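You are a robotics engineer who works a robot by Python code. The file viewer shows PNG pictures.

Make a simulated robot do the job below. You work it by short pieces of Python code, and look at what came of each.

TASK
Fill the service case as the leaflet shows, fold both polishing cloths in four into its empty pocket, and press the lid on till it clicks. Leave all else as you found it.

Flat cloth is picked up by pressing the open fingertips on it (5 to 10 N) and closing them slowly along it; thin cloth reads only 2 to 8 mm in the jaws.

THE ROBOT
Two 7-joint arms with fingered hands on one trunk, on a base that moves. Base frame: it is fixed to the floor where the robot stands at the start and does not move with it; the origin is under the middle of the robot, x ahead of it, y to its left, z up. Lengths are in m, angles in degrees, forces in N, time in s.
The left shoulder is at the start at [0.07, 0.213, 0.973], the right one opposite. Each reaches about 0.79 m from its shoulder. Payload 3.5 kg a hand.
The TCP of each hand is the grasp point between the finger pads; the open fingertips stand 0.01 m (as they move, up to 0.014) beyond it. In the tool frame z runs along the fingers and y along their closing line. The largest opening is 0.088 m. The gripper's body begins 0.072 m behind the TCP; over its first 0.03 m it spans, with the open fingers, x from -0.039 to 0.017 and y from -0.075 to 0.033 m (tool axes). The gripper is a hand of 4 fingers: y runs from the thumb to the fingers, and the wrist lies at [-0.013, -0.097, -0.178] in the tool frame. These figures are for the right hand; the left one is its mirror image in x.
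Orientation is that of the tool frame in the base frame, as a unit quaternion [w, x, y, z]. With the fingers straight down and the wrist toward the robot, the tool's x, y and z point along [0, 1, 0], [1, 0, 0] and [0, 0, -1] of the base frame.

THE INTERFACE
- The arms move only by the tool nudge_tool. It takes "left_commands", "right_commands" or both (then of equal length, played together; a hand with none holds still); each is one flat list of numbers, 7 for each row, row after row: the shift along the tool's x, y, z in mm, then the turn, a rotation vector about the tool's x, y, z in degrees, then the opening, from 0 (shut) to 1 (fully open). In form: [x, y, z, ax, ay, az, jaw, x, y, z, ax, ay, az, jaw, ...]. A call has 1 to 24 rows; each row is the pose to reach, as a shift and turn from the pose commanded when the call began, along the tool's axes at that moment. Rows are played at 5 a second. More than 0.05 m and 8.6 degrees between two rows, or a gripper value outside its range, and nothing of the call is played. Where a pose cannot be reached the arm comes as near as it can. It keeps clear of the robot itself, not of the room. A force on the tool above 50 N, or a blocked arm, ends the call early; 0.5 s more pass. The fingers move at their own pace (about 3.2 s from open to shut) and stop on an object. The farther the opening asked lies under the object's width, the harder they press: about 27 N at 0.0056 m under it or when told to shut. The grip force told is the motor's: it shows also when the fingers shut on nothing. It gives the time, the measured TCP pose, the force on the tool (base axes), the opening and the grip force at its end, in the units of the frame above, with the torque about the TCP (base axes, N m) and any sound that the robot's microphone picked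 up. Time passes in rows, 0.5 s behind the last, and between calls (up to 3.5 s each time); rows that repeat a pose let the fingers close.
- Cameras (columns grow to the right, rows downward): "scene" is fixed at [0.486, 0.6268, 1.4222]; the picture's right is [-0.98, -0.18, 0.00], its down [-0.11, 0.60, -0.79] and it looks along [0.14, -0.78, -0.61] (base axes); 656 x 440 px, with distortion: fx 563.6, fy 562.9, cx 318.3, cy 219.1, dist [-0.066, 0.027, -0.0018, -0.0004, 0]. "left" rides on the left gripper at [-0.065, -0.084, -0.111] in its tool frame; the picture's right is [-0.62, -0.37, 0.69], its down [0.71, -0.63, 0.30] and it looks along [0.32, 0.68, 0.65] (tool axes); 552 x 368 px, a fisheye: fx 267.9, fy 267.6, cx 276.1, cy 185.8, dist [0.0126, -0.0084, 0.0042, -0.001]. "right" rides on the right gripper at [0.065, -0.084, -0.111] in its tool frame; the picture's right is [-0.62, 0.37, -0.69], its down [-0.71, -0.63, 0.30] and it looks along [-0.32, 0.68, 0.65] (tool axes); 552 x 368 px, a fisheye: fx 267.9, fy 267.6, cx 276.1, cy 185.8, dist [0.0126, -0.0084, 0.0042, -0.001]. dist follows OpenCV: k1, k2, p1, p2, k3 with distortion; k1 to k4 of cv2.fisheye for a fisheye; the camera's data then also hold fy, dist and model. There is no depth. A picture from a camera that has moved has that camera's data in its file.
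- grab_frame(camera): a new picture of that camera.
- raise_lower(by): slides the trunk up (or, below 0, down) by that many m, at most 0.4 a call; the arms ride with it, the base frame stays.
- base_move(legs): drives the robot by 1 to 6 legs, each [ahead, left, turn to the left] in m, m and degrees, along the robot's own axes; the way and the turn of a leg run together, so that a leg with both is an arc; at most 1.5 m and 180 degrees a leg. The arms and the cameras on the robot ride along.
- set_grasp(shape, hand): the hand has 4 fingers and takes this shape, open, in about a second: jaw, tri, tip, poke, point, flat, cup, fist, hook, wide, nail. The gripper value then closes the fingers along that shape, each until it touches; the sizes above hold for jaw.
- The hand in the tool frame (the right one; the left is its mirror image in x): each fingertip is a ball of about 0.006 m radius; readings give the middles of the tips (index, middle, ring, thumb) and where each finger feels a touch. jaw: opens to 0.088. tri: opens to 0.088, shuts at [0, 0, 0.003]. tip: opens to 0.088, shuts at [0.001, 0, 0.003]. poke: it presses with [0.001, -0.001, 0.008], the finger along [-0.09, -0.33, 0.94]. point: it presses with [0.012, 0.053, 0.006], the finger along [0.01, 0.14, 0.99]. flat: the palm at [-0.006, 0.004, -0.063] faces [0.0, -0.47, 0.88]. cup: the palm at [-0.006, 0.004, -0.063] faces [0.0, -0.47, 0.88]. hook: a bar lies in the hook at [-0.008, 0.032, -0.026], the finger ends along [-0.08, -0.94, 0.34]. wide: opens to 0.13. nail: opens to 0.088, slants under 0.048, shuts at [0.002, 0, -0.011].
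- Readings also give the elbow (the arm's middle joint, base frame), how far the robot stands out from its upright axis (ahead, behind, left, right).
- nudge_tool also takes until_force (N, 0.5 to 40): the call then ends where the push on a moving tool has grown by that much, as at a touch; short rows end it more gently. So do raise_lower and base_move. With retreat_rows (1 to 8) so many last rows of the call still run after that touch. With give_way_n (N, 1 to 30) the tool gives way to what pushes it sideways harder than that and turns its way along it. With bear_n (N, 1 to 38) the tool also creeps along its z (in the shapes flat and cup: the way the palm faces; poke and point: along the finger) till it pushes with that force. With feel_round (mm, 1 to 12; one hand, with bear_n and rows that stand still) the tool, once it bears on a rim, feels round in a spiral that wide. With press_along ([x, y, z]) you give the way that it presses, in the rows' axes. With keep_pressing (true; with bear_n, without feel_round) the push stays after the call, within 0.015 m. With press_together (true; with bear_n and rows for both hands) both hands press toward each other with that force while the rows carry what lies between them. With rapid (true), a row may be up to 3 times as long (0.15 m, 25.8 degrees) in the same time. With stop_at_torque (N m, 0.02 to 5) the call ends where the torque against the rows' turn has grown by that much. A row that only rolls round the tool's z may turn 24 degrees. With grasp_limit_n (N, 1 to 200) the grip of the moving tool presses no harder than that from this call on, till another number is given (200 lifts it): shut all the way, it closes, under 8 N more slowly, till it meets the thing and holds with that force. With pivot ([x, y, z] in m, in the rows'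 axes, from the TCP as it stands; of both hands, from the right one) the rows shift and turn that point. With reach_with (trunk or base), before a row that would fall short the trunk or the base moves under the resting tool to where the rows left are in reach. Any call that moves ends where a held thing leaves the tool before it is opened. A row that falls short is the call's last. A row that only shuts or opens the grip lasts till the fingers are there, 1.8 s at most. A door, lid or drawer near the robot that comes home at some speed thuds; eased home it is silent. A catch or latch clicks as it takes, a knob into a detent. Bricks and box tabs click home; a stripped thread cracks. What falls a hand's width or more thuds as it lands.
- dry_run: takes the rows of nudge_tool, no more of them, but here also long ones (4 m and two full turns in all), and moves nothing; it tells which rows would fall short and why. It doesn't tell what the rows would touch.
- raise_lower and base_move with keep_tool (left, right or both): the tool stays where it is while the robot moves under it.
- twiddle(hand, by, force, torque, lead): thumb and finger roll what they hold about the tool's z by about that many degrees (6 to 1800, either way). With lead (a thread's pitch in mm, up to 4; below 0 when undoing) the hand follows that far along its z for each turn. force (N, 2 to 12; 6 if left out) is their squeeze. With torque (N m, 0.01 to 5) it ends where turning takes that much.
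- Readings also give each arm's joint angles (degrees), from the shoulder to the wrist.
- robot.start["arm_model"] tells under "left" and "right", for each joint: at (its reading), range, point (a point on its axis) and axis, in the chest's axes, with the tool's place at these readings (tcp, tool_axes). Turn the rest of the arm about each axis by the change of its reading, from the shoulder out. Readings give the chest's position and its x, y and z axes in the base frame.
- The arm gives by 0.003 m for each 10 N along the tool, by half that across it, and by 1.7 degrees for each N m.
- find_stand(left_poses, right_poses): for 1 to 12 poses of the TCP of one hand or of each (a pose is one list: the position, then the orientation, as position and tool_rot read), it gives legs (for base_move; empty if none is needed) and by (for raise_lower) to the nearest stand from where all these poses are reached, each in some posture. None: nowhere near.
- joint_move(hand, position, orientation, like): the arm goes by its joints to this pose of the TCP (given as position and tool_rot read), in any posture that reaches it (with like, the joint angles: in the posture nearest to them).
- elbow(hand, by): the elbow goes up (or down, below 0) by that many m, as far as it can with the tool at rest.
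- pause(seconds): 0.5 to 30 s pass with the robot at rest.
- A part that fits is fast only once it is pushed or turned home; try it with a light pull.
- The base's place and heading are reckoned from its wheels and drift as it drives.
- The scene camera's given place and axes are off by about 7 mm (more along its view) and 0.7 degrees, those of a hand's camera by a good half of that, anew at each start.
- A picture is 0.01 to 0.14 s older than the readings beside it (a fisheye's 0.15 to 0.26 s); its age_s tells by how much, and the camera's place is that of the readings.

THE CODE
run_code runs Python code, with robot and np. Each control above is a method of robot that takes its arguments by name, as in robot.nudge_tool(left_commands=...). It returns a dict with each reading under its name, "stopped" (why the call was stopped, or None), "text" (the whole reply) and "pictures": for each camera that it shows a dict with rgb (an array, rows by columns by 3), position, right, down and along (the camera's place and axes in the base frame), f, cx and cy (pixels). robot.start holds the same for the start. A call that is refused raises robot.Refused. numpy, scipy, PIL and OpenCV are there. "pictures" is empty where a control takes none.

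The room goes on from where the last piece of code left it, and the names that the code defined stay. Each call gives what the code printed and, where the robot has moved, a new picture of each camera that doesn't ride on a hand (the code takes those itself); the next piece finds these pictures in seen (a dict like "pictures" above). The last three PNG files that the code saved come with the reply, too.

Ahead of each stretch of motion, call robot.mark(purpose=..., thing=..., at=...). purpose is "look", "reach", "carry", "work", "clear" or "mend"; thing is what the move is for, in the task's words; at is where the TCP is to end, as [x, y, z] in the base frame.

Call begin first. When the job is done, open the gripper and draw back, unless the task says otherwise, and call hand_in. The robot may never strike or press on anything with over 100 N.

Request:
begin()

```text
The code runs in /workdir/runs/start0.
time: 0.0
left_position: [0.5615, -0.0077, 1.0201]
left_tool_rot: [-0.003, 0.706, 0.708, 0.001]
left_ft_force: [0.0, 0.0, 0.0]
left_torque: [0.0, 0.0, 0.0]
left_width: 0.0877
left_gripper_force: 0.0
left_shape: jaw
left_fingertips: [[-0.0055, 0.0491, 0.0018], [0.0092, 0.0504, 0.0021], [0.0224, 0.0505, -0.0001], [-0.0004, -0.0495, 0.0006]]
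left_joint angles: [147.9, -6.6, 50.4, 67.6, 57.7, -34.5, -13.3]
left_elbow: [0.2398, 0.1571, 1.21]
right_position: [0.3632, -0.4282, 0.9641]
right_tool_rot: [-0.002, 0.704, 0.71, 0.001]
right_ft_force: [0.0, 0.0, 0.0]
right_torque: [0.0, 0.0, 0.0]
right_width: 0.0877
right_gripper_force: 0.1
right_shape: jaw
right_fingertips: [[0.0045, 0.0484, 0.0019], [-0.0086, 0.0501, 0.0032], [-0.0229, 0.0499, 0.0004], [-0.0002, -0.0499, 0.0011]]
right_joint angles: [155.2, -5.0, -82.0, 116.0, -72.9, -22.9, -22.6]
right_elbow: [0.1982, -0.2159, 1.241]
trunk travel left (down, up): [-0.536, 0.304]
robot x, y, heading: [0.001, -0.0032, -0.3]
stands out: [0.63, 0.26, 0.27, 0.49]
chest position: [0.0024, -0.0011, 0.9728]
chest axes: [[1.0, 0.0, -0.0026], [0.0, 1.0, 0.0013], [0.0026, -0.0013, 1.0]]
at 0 s; pictures: scene
```

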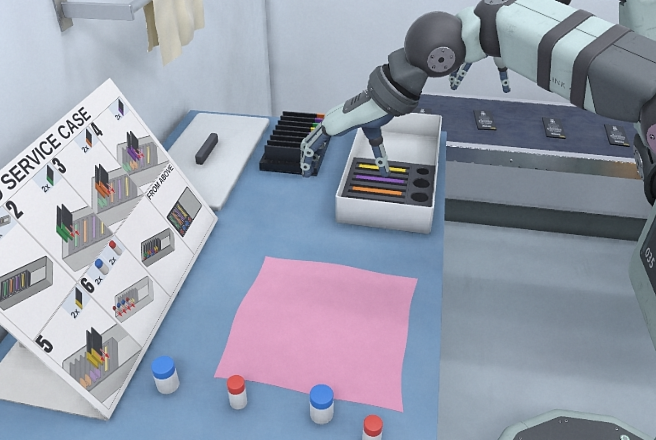

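```python
import numpy as np, cv2
from PIL import Image
print(robot.start.keys())
print(robot.start['arm_model'])
pics={}
for c in ['scene','left','right']:
    r=robot.grab_frame(camera=c)
    p=r['pictures'][c]; pics[c]=p
    print(c,{k:v for k,v in p.items() if k!='rgb'})
    im=Image.fromarray(p['rgb']); im=im.resize((im.width*2,im.height*2),Image.LANCZOS); im.save(f'{c}0.png')
```

```text
dict_keys(['stopped', 'text', 'time', 'left_position', 'left_tool_rot', 'left_ft_force', 'left_torque', 'left_width', 'left_gripper_force', 'left_shape', 'left_fingertips', 'left_joint angles', 'left_elbow', 'right_position', 'right_tool_rot', 'right_ft_force', 'right_torque', 'right_width', 'right_gripper_force', 'right_shape', 'right_fingertips', 'right_joint angles', 'right_elbow', 'trunk travel left (down, up)', 'robot x, y, heading', 'stands out', 'chest position', 'chest axes', 'pictures', 'arm_model'])
{'left': {'at': [147.89, -6.58, 50.44, 67.57, 57.7, -34.47, -13.33], 'range': [[-66.0, 170.0], [-23.0, 147.0], [-147.0, 147.0], [2.0, 144.0], [-84.0, 84.0], [-115.0, 115.0], [-172.0, 172.0]], 'point': [[0.0675, 0.1466, 0.0002], [0.0675, 0.2141, 0.0001], [0.114, 0.2041, 0.0747], [0.237, 0.1585, 0.2369], [0.3911, -0.0027, 0.2511], [0.4588, 0.0069, 0.2276], [0.492, 0.0071, 0.1837]], 'axis': [[0.0, -1.0, 0.0013], [-0.8484, 0.0007, 0.5294], [-0.5259, 0.1135, -0.8429], [0.6927, 0.6322, -0.3471], [0.2978, 0.1876, 0.936], [0.1851, -0.9732, 0.1361], [-0.6035, -0.0033, 0.7973]], 'slides': [False, False, False, False, False, False, False], 'tcp': [0.5561, -0.005, 0.0499], 'tool_axes': [[-0.0014, 1.0, 0.0031], [1.0, 0.0014, 0.0021], [0.0021, 0.0031, -1.0]]}, 'right': {'at': [155.21, -5.03, -82.04, 115.98, -72.9, -22.94, -22.61], 'range': [[-66.0, 170.0], [-23.0, 147.0], [-147.0, 147.0],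 [2.0, 144.0], [-84.0, 84.0], [-115.0, 115.0], [-172.0, 172.0]], 'point': [[0.0675, -0.1442, 0.0005], [0.0675, -0.2117, 0.0006], [0.1042, -0.2038, 0.0807], [0.1947, -0.214, 0.2684], [0.1996, -0.4293, 0.2088], [0.2606, -0.4395, 0.1715], [0.2939, -0.4391, 0.1277]], 'axis': [[0.0, -1.0, 0.0013], [0.9089, -0.0005, -0.4169], [0.4153, 0.0888, 0.9053], [0.8951, 0.1374, -0.4241], [-0.4444, 0.3522, -0.8237], [-0.2977, -0.9253, -0.235], [0.6048, 0.0076, -0.7963]], 'slides': [False, False, False, False, False, False, False], 'tcp': [0.3581, -0.4255, -0.0059], 'tool_axes': [[-0.0091, 1.0, 0.0027], [1.0, 0.0091, 0.0039], [0.0038, 0.0027, -1.0]]}}
scene {'position': array([0.486 , 0.6268, 1.4222]), 'right': array([-0.9841, -0.1775,  0.    ]), 'down': array([-0.1083,  0.6003, -0.7924]), 'along': array([ 0.1407, -0.7798, -0.61  ]), 'f': 563.6, 'cx': 318.3, 'cy': 219.1, 'fy': 562.9, 'dist': array([-0.066 ,  0.027 , -0.0018, -0.0004,  0.    ]), 'model': 'radial', 'age_s': 0.092}
left {'position': array([ 0.4792, -0.0738,  1.1309]), 'right': array([-0.3693, -0.6173, -0.6947]), 'down': array([-0.6319,  0.7149, -0.2993]), 'along': array([ 0.6814,  0.3284, -0.654 ]), 'f': 267.9, 'cx': 276.1, 'cy': 185.8, 'fy': 267.6, 'dist': array([ 0.0126, -0.0084,  0.0042, -0.001 ]), 'model': 'fisheye', 'age_s': 0.232}
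right {'position': array([ 0.2786, -0.3644,  1.0752]), 'right': array([ 0.3747, -0.6196,  0.6896]), 'down': array([-0.6239, -0.7188, -0.3068]), 'along': array([ 0.6858, -0.3154, -0.656 ]), 'f': 267.9, 'cx': 276.1, 'cy': 185.8, 'fy': 267.6, 'dist': array([ 0.0126, -0.0084,  0.0042, -0.001 ]), 'model': 'fisheye', 'age_s': 0.209}
at 0 s; pictures: scene0.png, left0.png, right0.png
```

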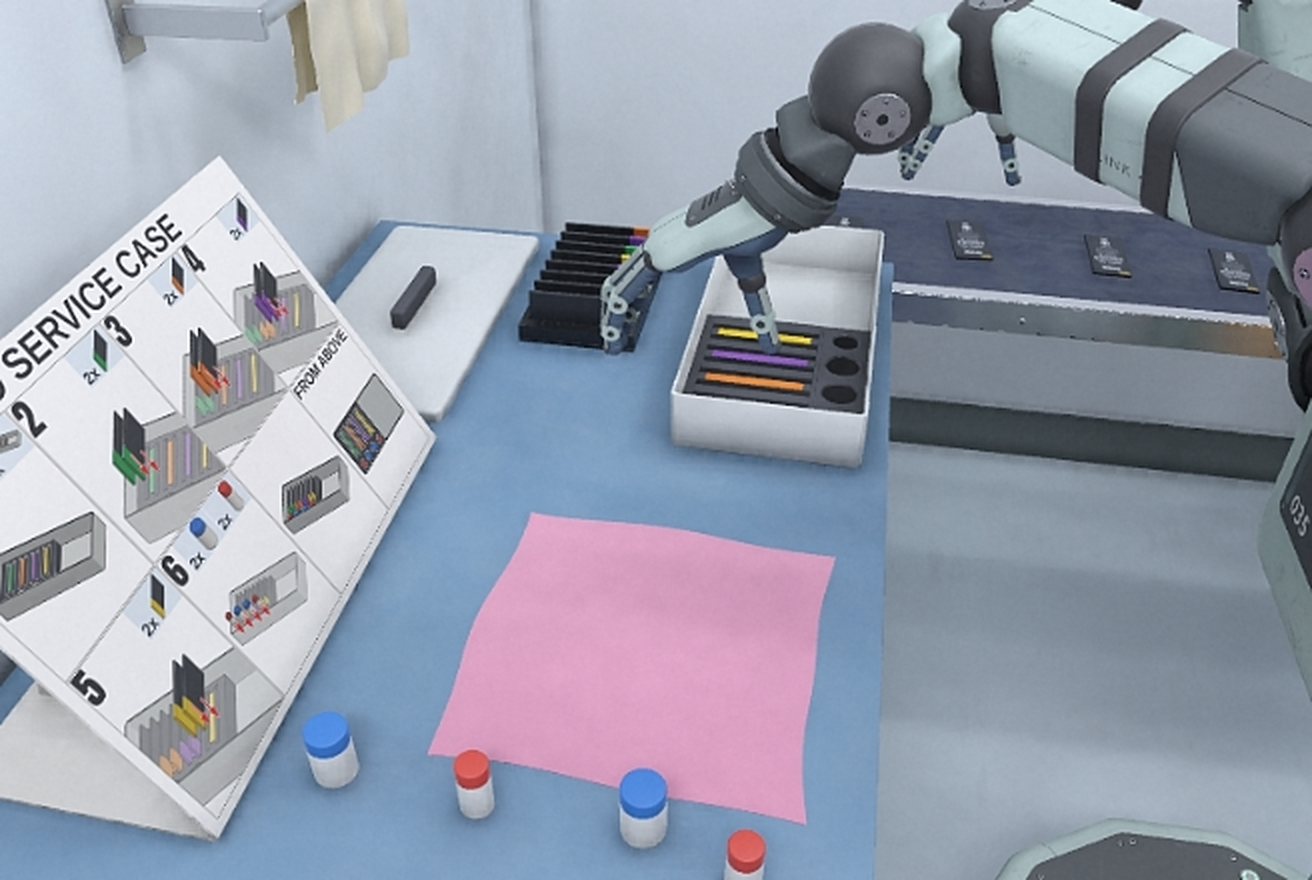

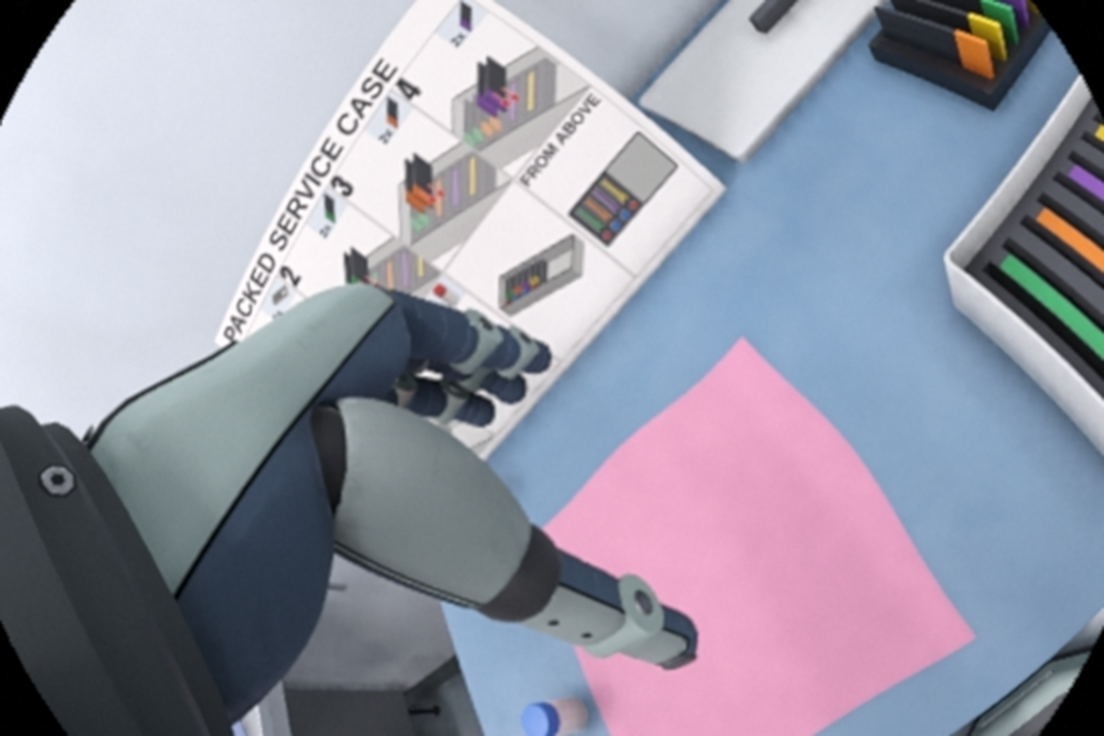

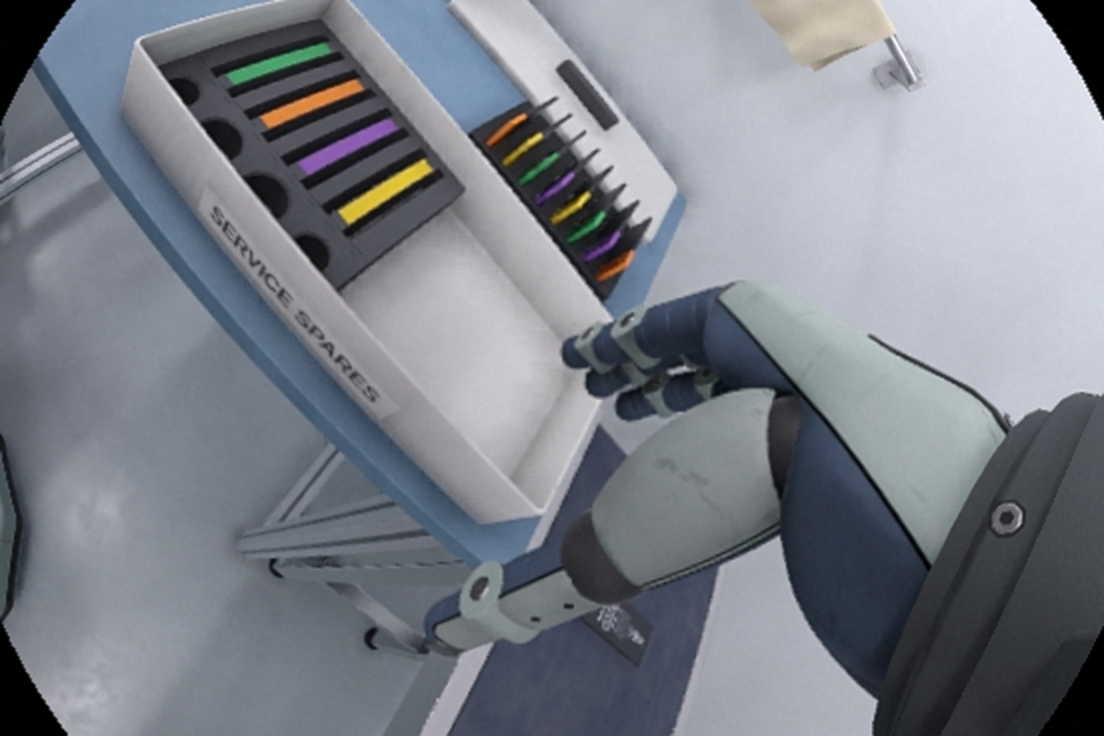

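```python
from scipy.spatial.transform import Rotation as Rot
def Kof(p): return np.array([[p['f'],0,p['cx']],[0,p['fy'],p['cy']],[0,0,1.]])
def Rof(p):
    R=np.array([p['right'],p['down'],p['along']],float)
    U,S,Vt=np.linalg.svd(R); return U@Vt
def ray(p,uv):
    uv=np.array(uv,float).reshape(-1,1,2)
    if p['model']=='fisheye':
        x=(uv[:,0,0]-p['cx'])/p['f']; y=(uv[:,0,1]-p['cy'])/p['fy']
        td=np.hypot(x,y); th=td.copy(); k=p['dist']
        for i in range(20):
            th=td/(1+k[0]*th**2+k[1]*th**4+k[2]*th**6+k[3]*th**8)
        s=np.sin(th)/np.maximum(td,1e-9)
        d=np.stack([x*s,y*s,np.cos(th)],1)
    else:
        n=cv2.undistortPoints(uv,Kof(p),np.array(p['dist'])).reshape(-1,2)
        d=np.c_[n,np.ones(len(n))]; d/=np.linalg.norm(d,axis=1)[:,None]
    return d@Rof(p)
def proj(p,X):
    X=np.array(X,float).reshape(-1,3)
    c=(X-p['position'])@Rof(p).T
    if p['model']=='fisheye':
        r=np.hypot(c[:,0],c[:,1]); th=np.arctan2(r,c[:,2]); k=p['dist']
        td=th*(1+k[0]*th**2+k[1]*th**4+k[2]*th**6+k[3]*th**8)
        s=td/np.maximum(r,1e-9)
        return np.stack([p['cx']+p['f']*c[:,0]*s,p['cy']+p['fy']*c[:,1]*s],1)
    x=c[:,0]/c[:,2]; y=c[:,1]/c[:,2]; k=p['dist']; r2=x*x+y*y
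    f=1+k[0]*r2+k[1]*r2**2+k[4]*r2**3
    xd=x*f+2*k[2]*x*y+k[3]*(r2+2*x*x); yd=y*f+k[2]*(r2+2*y*y)+2*k[3]*x*y
    return np.stack([p['cx']+p['f']*xd,p['cy']+p['fy']*yd],1)
def onz(p,uv,z):
    d=ray(p,uv); t=(z-p['position'][2])/d[:,2]
    return p['position']+d*t[:,None]
def tri(obs):
    A=np.zeros((3,3)); b=np.zeros(3)
    for p,uv in obs:
        d=ray(p,uv)[0]; M=np.eye(3)-np.outer(d,d); A+=M; b+=M@p['position']
    X=np.linalg.solve(A,b)
    err=[np.round(proj(p,X)[0]-np.array(uv),1) for p,uv in obs]
    return X,err
def crop(p,x0,y0,x1,y1,s,name,grid=10):
    from PIL import ImageDraw
    rgb=p['rgb'] if isinstance(p,dict) else p
    im=Image.fromarray(rgb[y0:y1,x0:x1]).resize(((x1-x0)*s,(y1-y0)*s),Image.BICUBIC)
    d=ImageDraw.Draw(im)
    if grid:
        for x in range((x0//grid+1)*grid,x1,grid):
            X=(x-x0+.5)*s; d.line([X,0,X,6],fill=(255,0,0)); 
            if x%(2*grid)==0: d.text((X-8,7),str(x),fill=(255,0,0))
        for y in range((y0//grid+1)*grid,y1,grid):
            Y=(y-y0+.5)*s; d.line([0,Y,6,Y],fill=(255,0,0))
            if y%(2*grid)==0: d.text((8,Y-5),str(y),fill=(255,0,0))
    if name: im.save(name)
    return im
def plane_view(p,O,U,V,w,h,res,name=None):
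    us=np.arange(int(w/res))*res; vs=np.arange(int(h/res))*res
    uu,vv=np.meshgrid(us,vs)
    X=np.array(O)+uu[...,None]*np.array(U)+vv[...,None]*np.array(V)
    uv=proj(p,X.reshape(-1,3)).reshape(*uu.shape,2).astype(np.float32)
    out=cv2.remap(p['rgb'],uv[...,0],uv[...,1],cv2.INTER_CUBIC)
    if name: Image.fromarray(out).save(name)
    return out
S0,L0,R0=pics['scene'],pics['left'],pics['right']
crop(S0,0,70,230,430,4,'a.png')
crop(L0,100,0,380,240,5,'b.png')
crop(R0,50,0,360,280,4,'c.png')
# rough triangulation
print('pink corner FR',tri([(S0,(265.5,256.5)),(L0,(371.5,168.5))]))
print('pink corner NR',tri([(S0,(417.5,278)),(L0,(487,317.5))]))
```

```text
pink corner FR (array([ 0.69868915, -0.05491414,  0.79740781]), [array([0.1, 0.1]), array([-0.1, -0.1])])
pink corner NR (array([ 0.44503324, -0.04587804,  0.79897624]), [array([0.6, 0. ]), array([-0.5, -0.6])])
at 0 s; pictures: a.png, b.png, c.png
```

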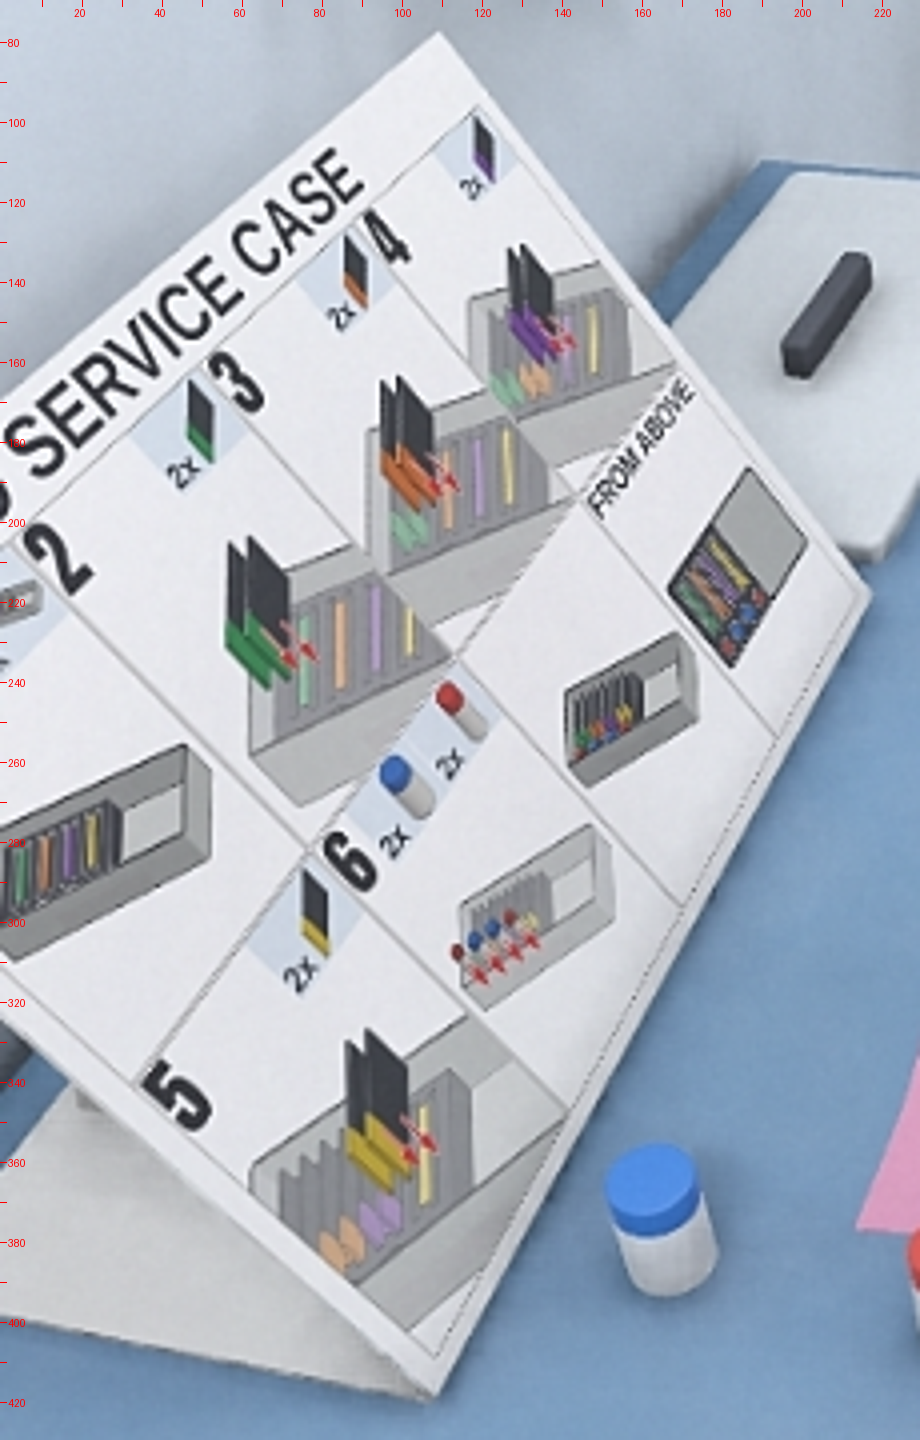

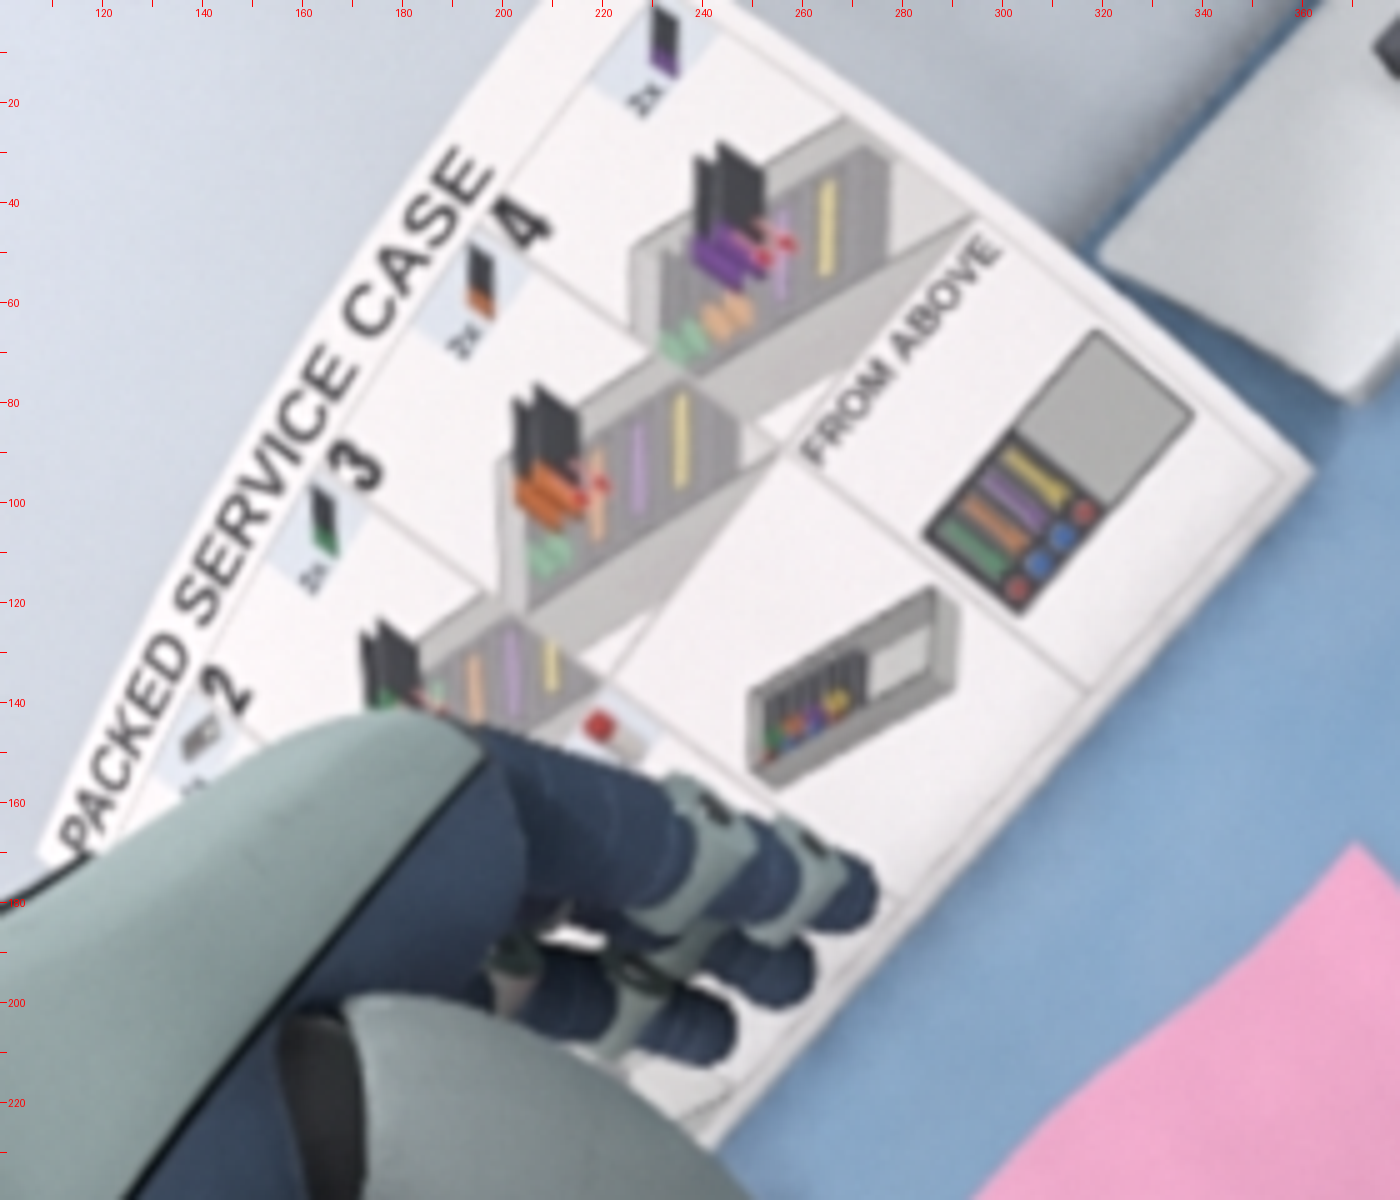

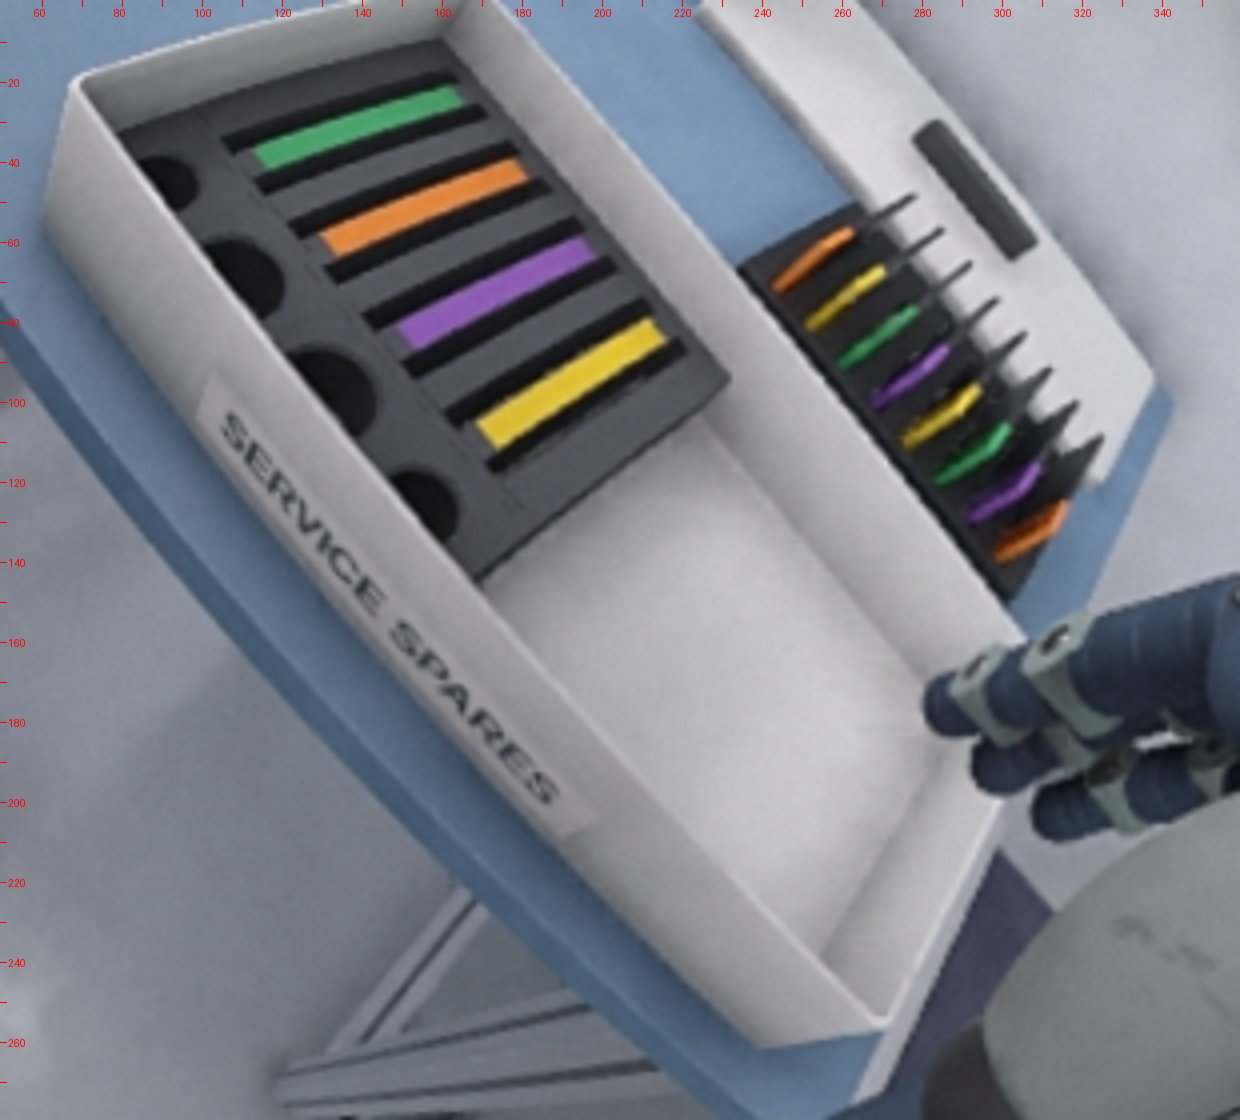

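```python
print('leaflet BR',tri([(S0,(217,218)),(L0,(362.5,93.5))]))
print('leaflet BL',onz(S0,(107,419),0.80))
print('FROM ABOVE corner',tri([(S0,(186.5,186.5)),(L0,(318.5,65.5))]))
print('4 icon',tri([(S0,(118,98)),(L0,(230,1))]))
print('num 3',tri([(S0,(58,165)),(L0,(170,93))]))
print('num 2',tri([(S0,(13,209)),(L0,(144.5,138))]))
a,_=tri([(S0,(217,218)),(L0,(362.5,93.5))]); b,_=tri([(S0,(118,98)),(L0,(230,1))]); c,_=tri([(S0,(13,209)),(L0,(144.5,138))])
n=np.cross(b-a,c-a); n/=np.linalg.norm(n); print(n)
U=np.cross([0,0,1],n); U/=np.linalg.norm(U)
if U[1]>0: U=-U
V=np.cross(n,U); 
if V[2]>0: V=-V
print(U,V)
O=a-0.47*U-0.33*V
plane_view(S0,O,U,V,0.49,0.35,0.00035,'a.png')
plane_view(L0,O,U,V,0.49,0.35,0.00035,'b.png')
plane_view(S0,[1.15,0.45,0.797],[0,-1,0],[-1,0,0],1.25,0.85,0.001,'c.png')
```

```text
leaflet BR (array([ 0.81074143, -0.13785542,  0.80094837]), [array([0., 0.]), array([-0., -0.])])
leaflet BL [[0.81682546 0.28340836 0.8       ]]
FROM ABOVE corner (array([ 0.85326489, -0.12371041,  0.87582346]), [array([-0.3, -0.6]), array([0.4, 0.6])])
4 icon (array([ 0.94442735, -0.12342293,  1.03509809]), [array([-0.1, -0.7]), array([0.3, 0.5])])
num 3 (array([0.94074996, 0.06541726, 1.02797921]), [array([-0.5, -1.4]), array([0.6, 0.9])])
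num 2 (array([0.9409855 , 0.16665351, 1.02808998]), [array([-0.5, -1.2]), array([0.5, 0.6])])
[-0.86846825  0.00167226  0.49574197]
[-0.00192552 -0.99999815  0.        ] [-0.49574105  0.00095456 -0.86846986]
at 0 s; pictures: a.png, b.png, c.png
```

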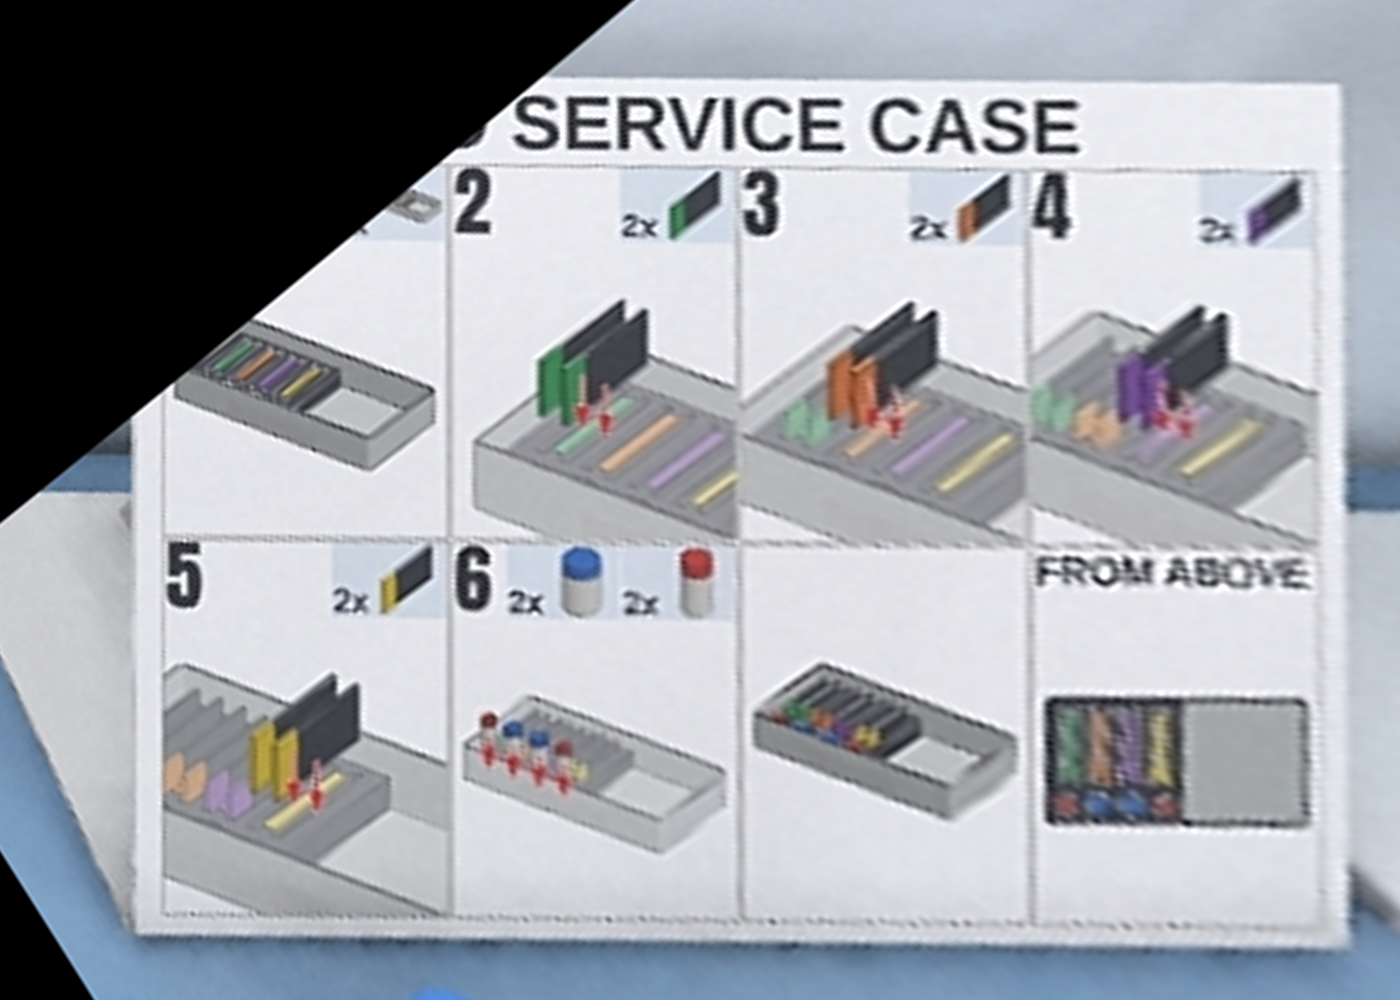

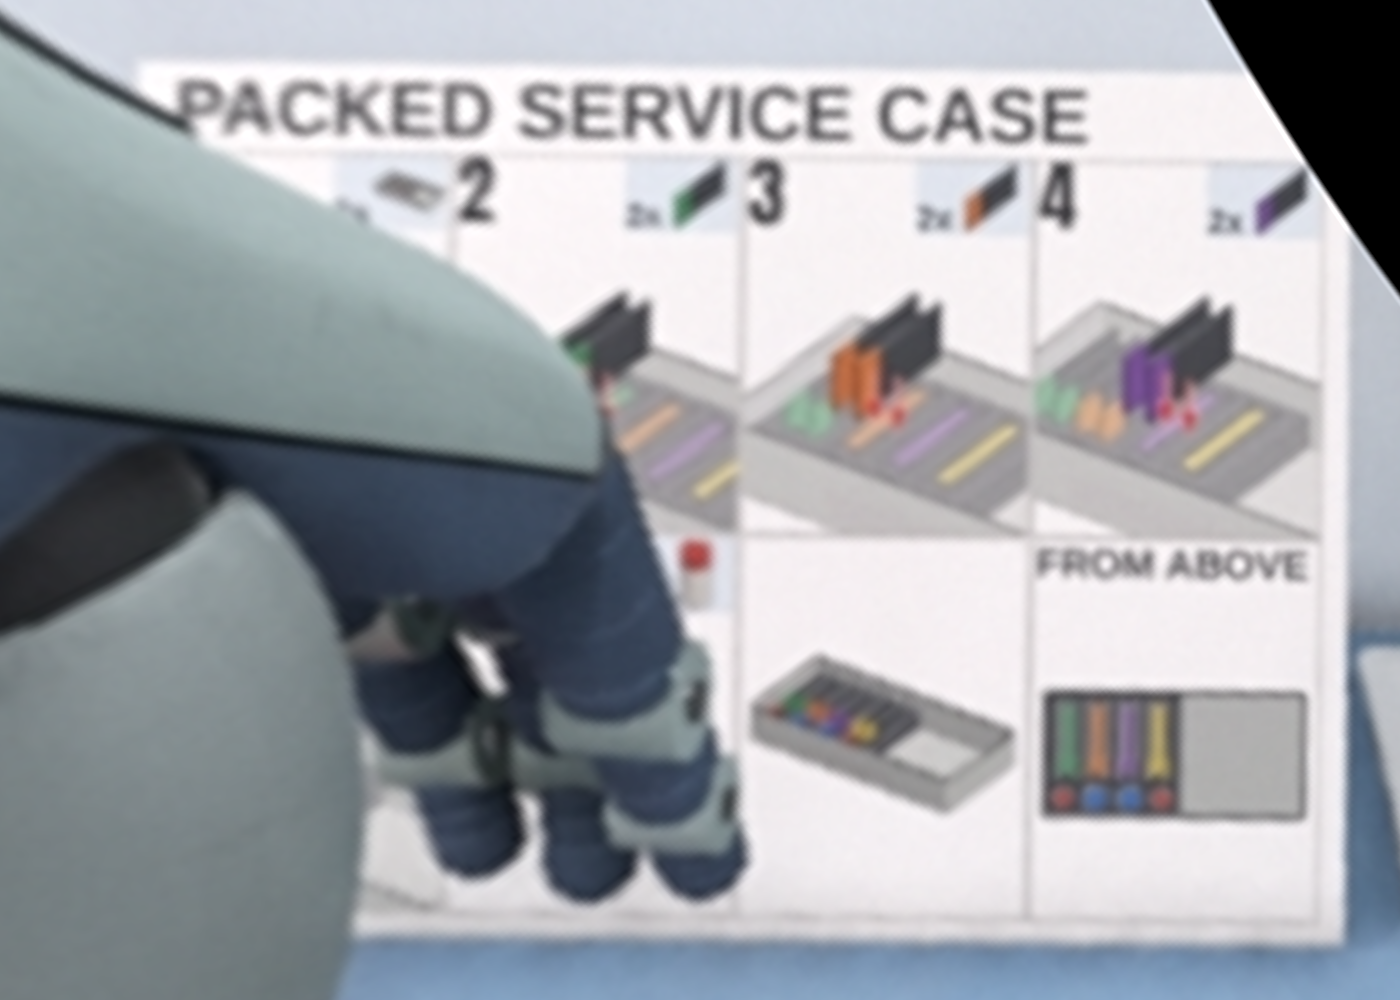

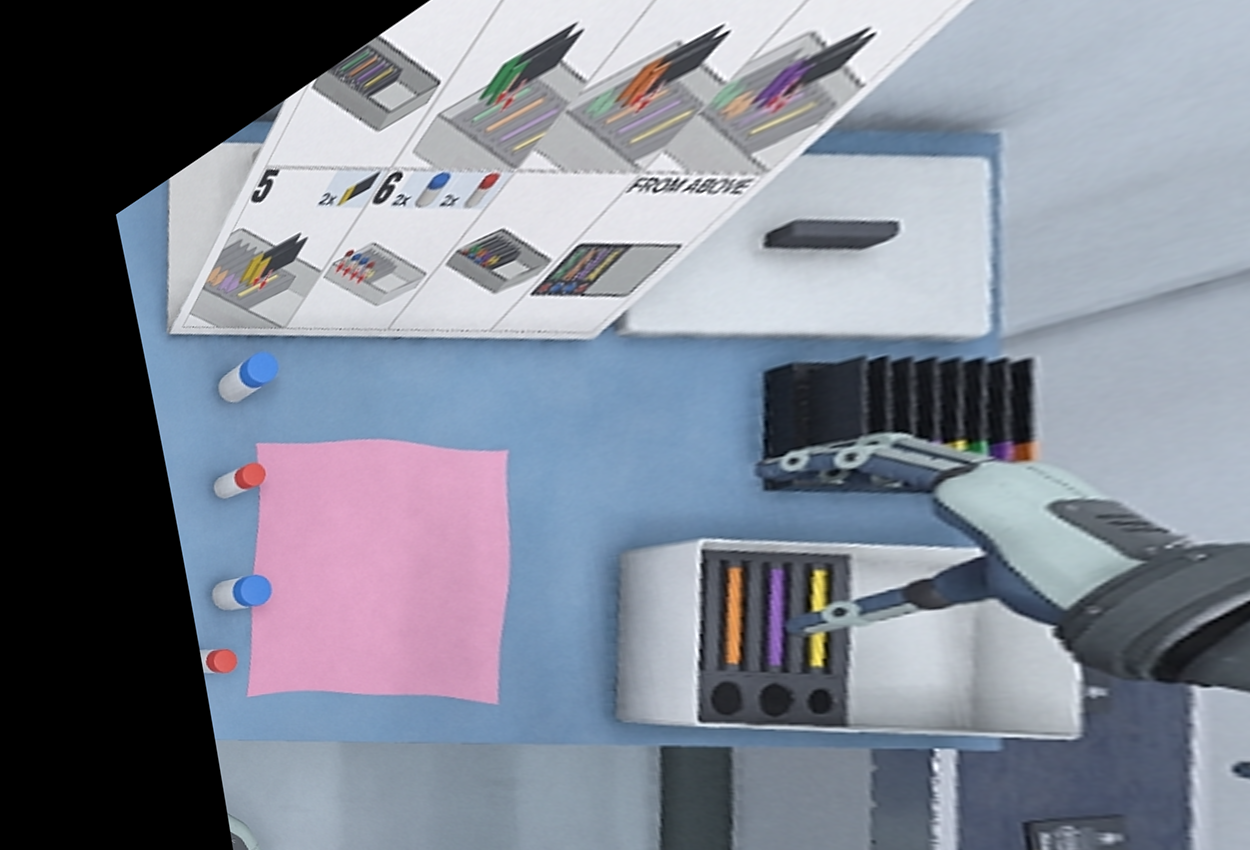

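```python
crop(S0,245,100,455,245,6,'a.png')
crop(S0,30,0,230,90,6,'b.png')
crop(R0,360,0,480,70,8,'c.png')
```

```text
at 0 s; pictures: a.png, b.png, c.png
```

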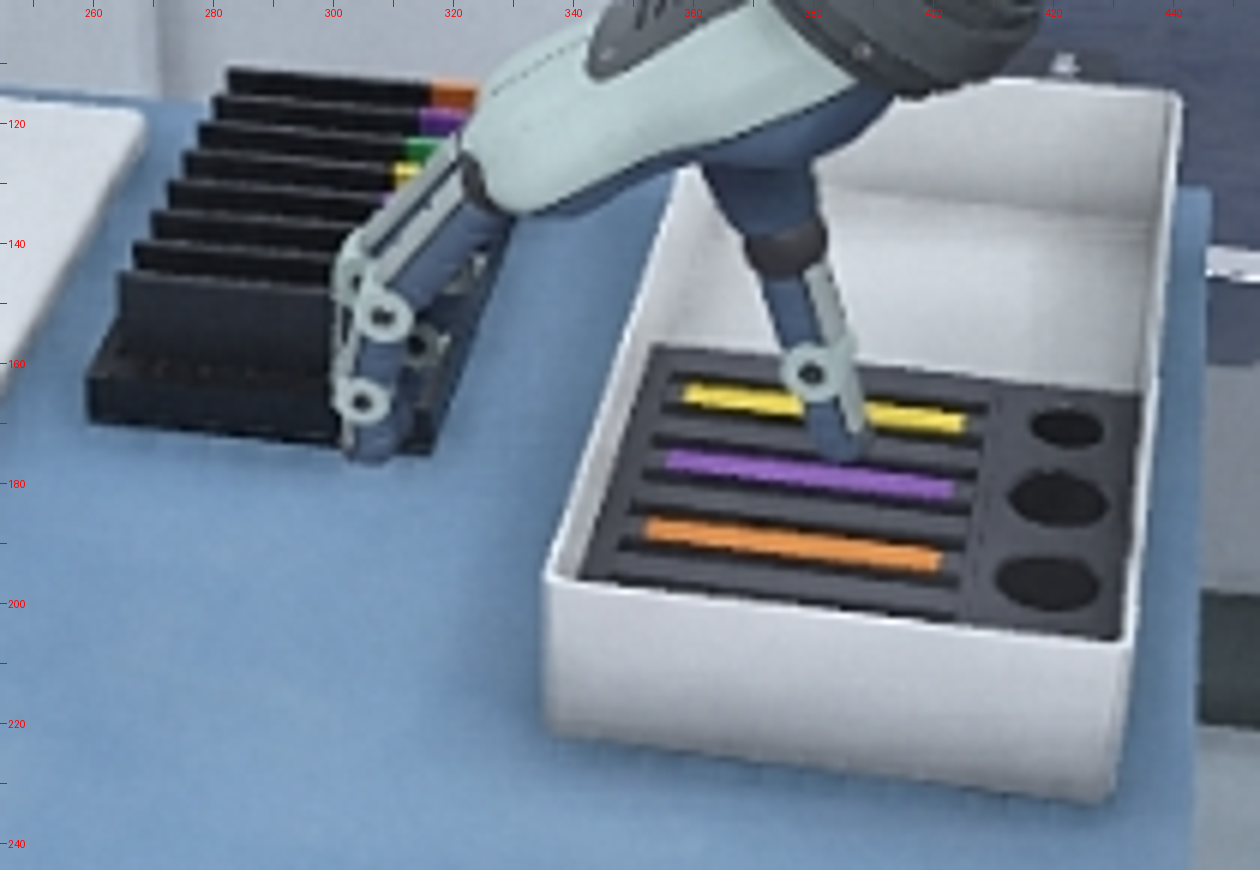

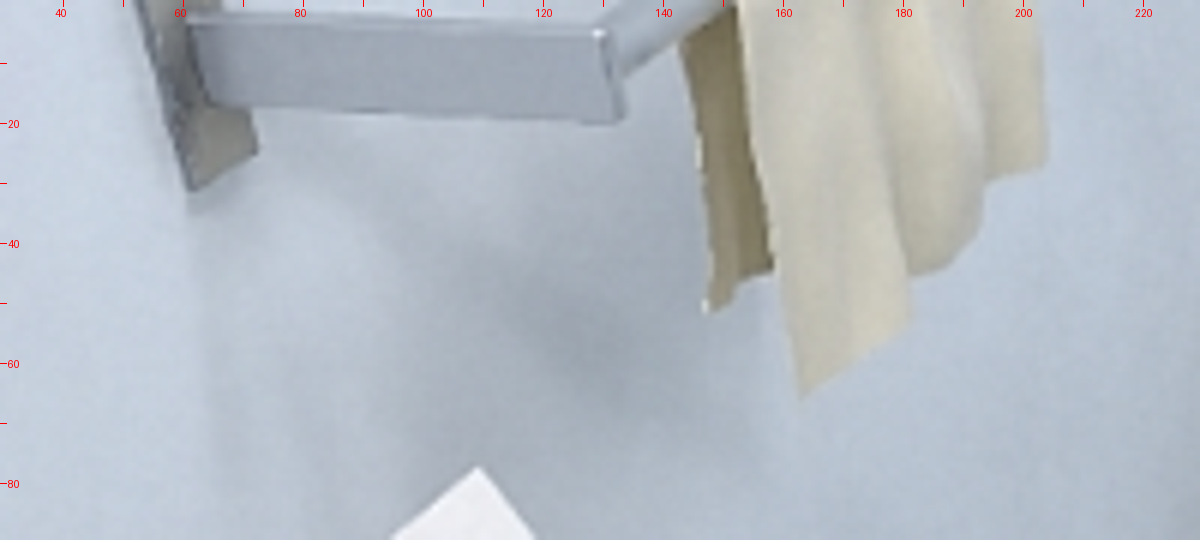

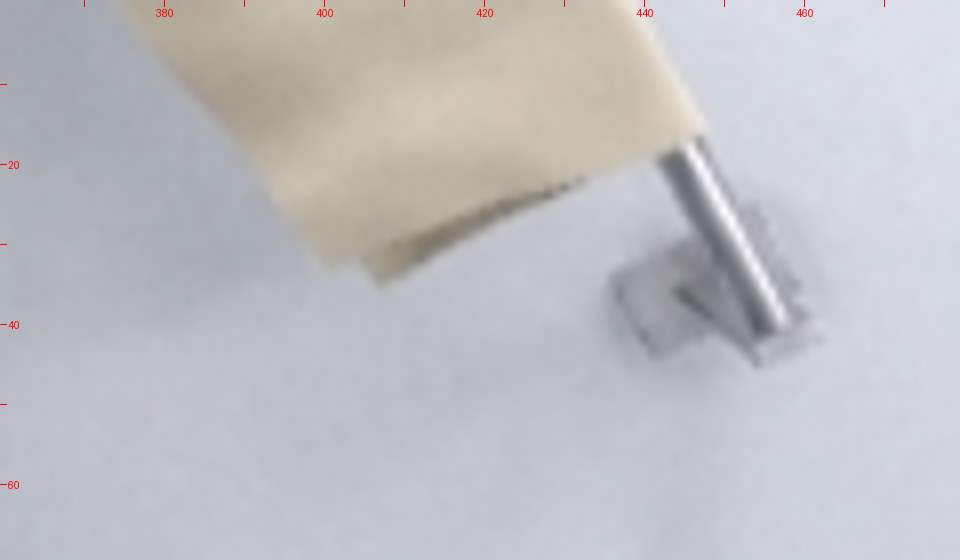

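```python
crop(R0,220,20,350,160,9,'a.png')
crop(L0,420,0,552,230,6,'b.png')
crop(S0,130,340,420,440,5,'c.png')
```

```text
at 0 s; pictures: a.png, b.png, c.png
```

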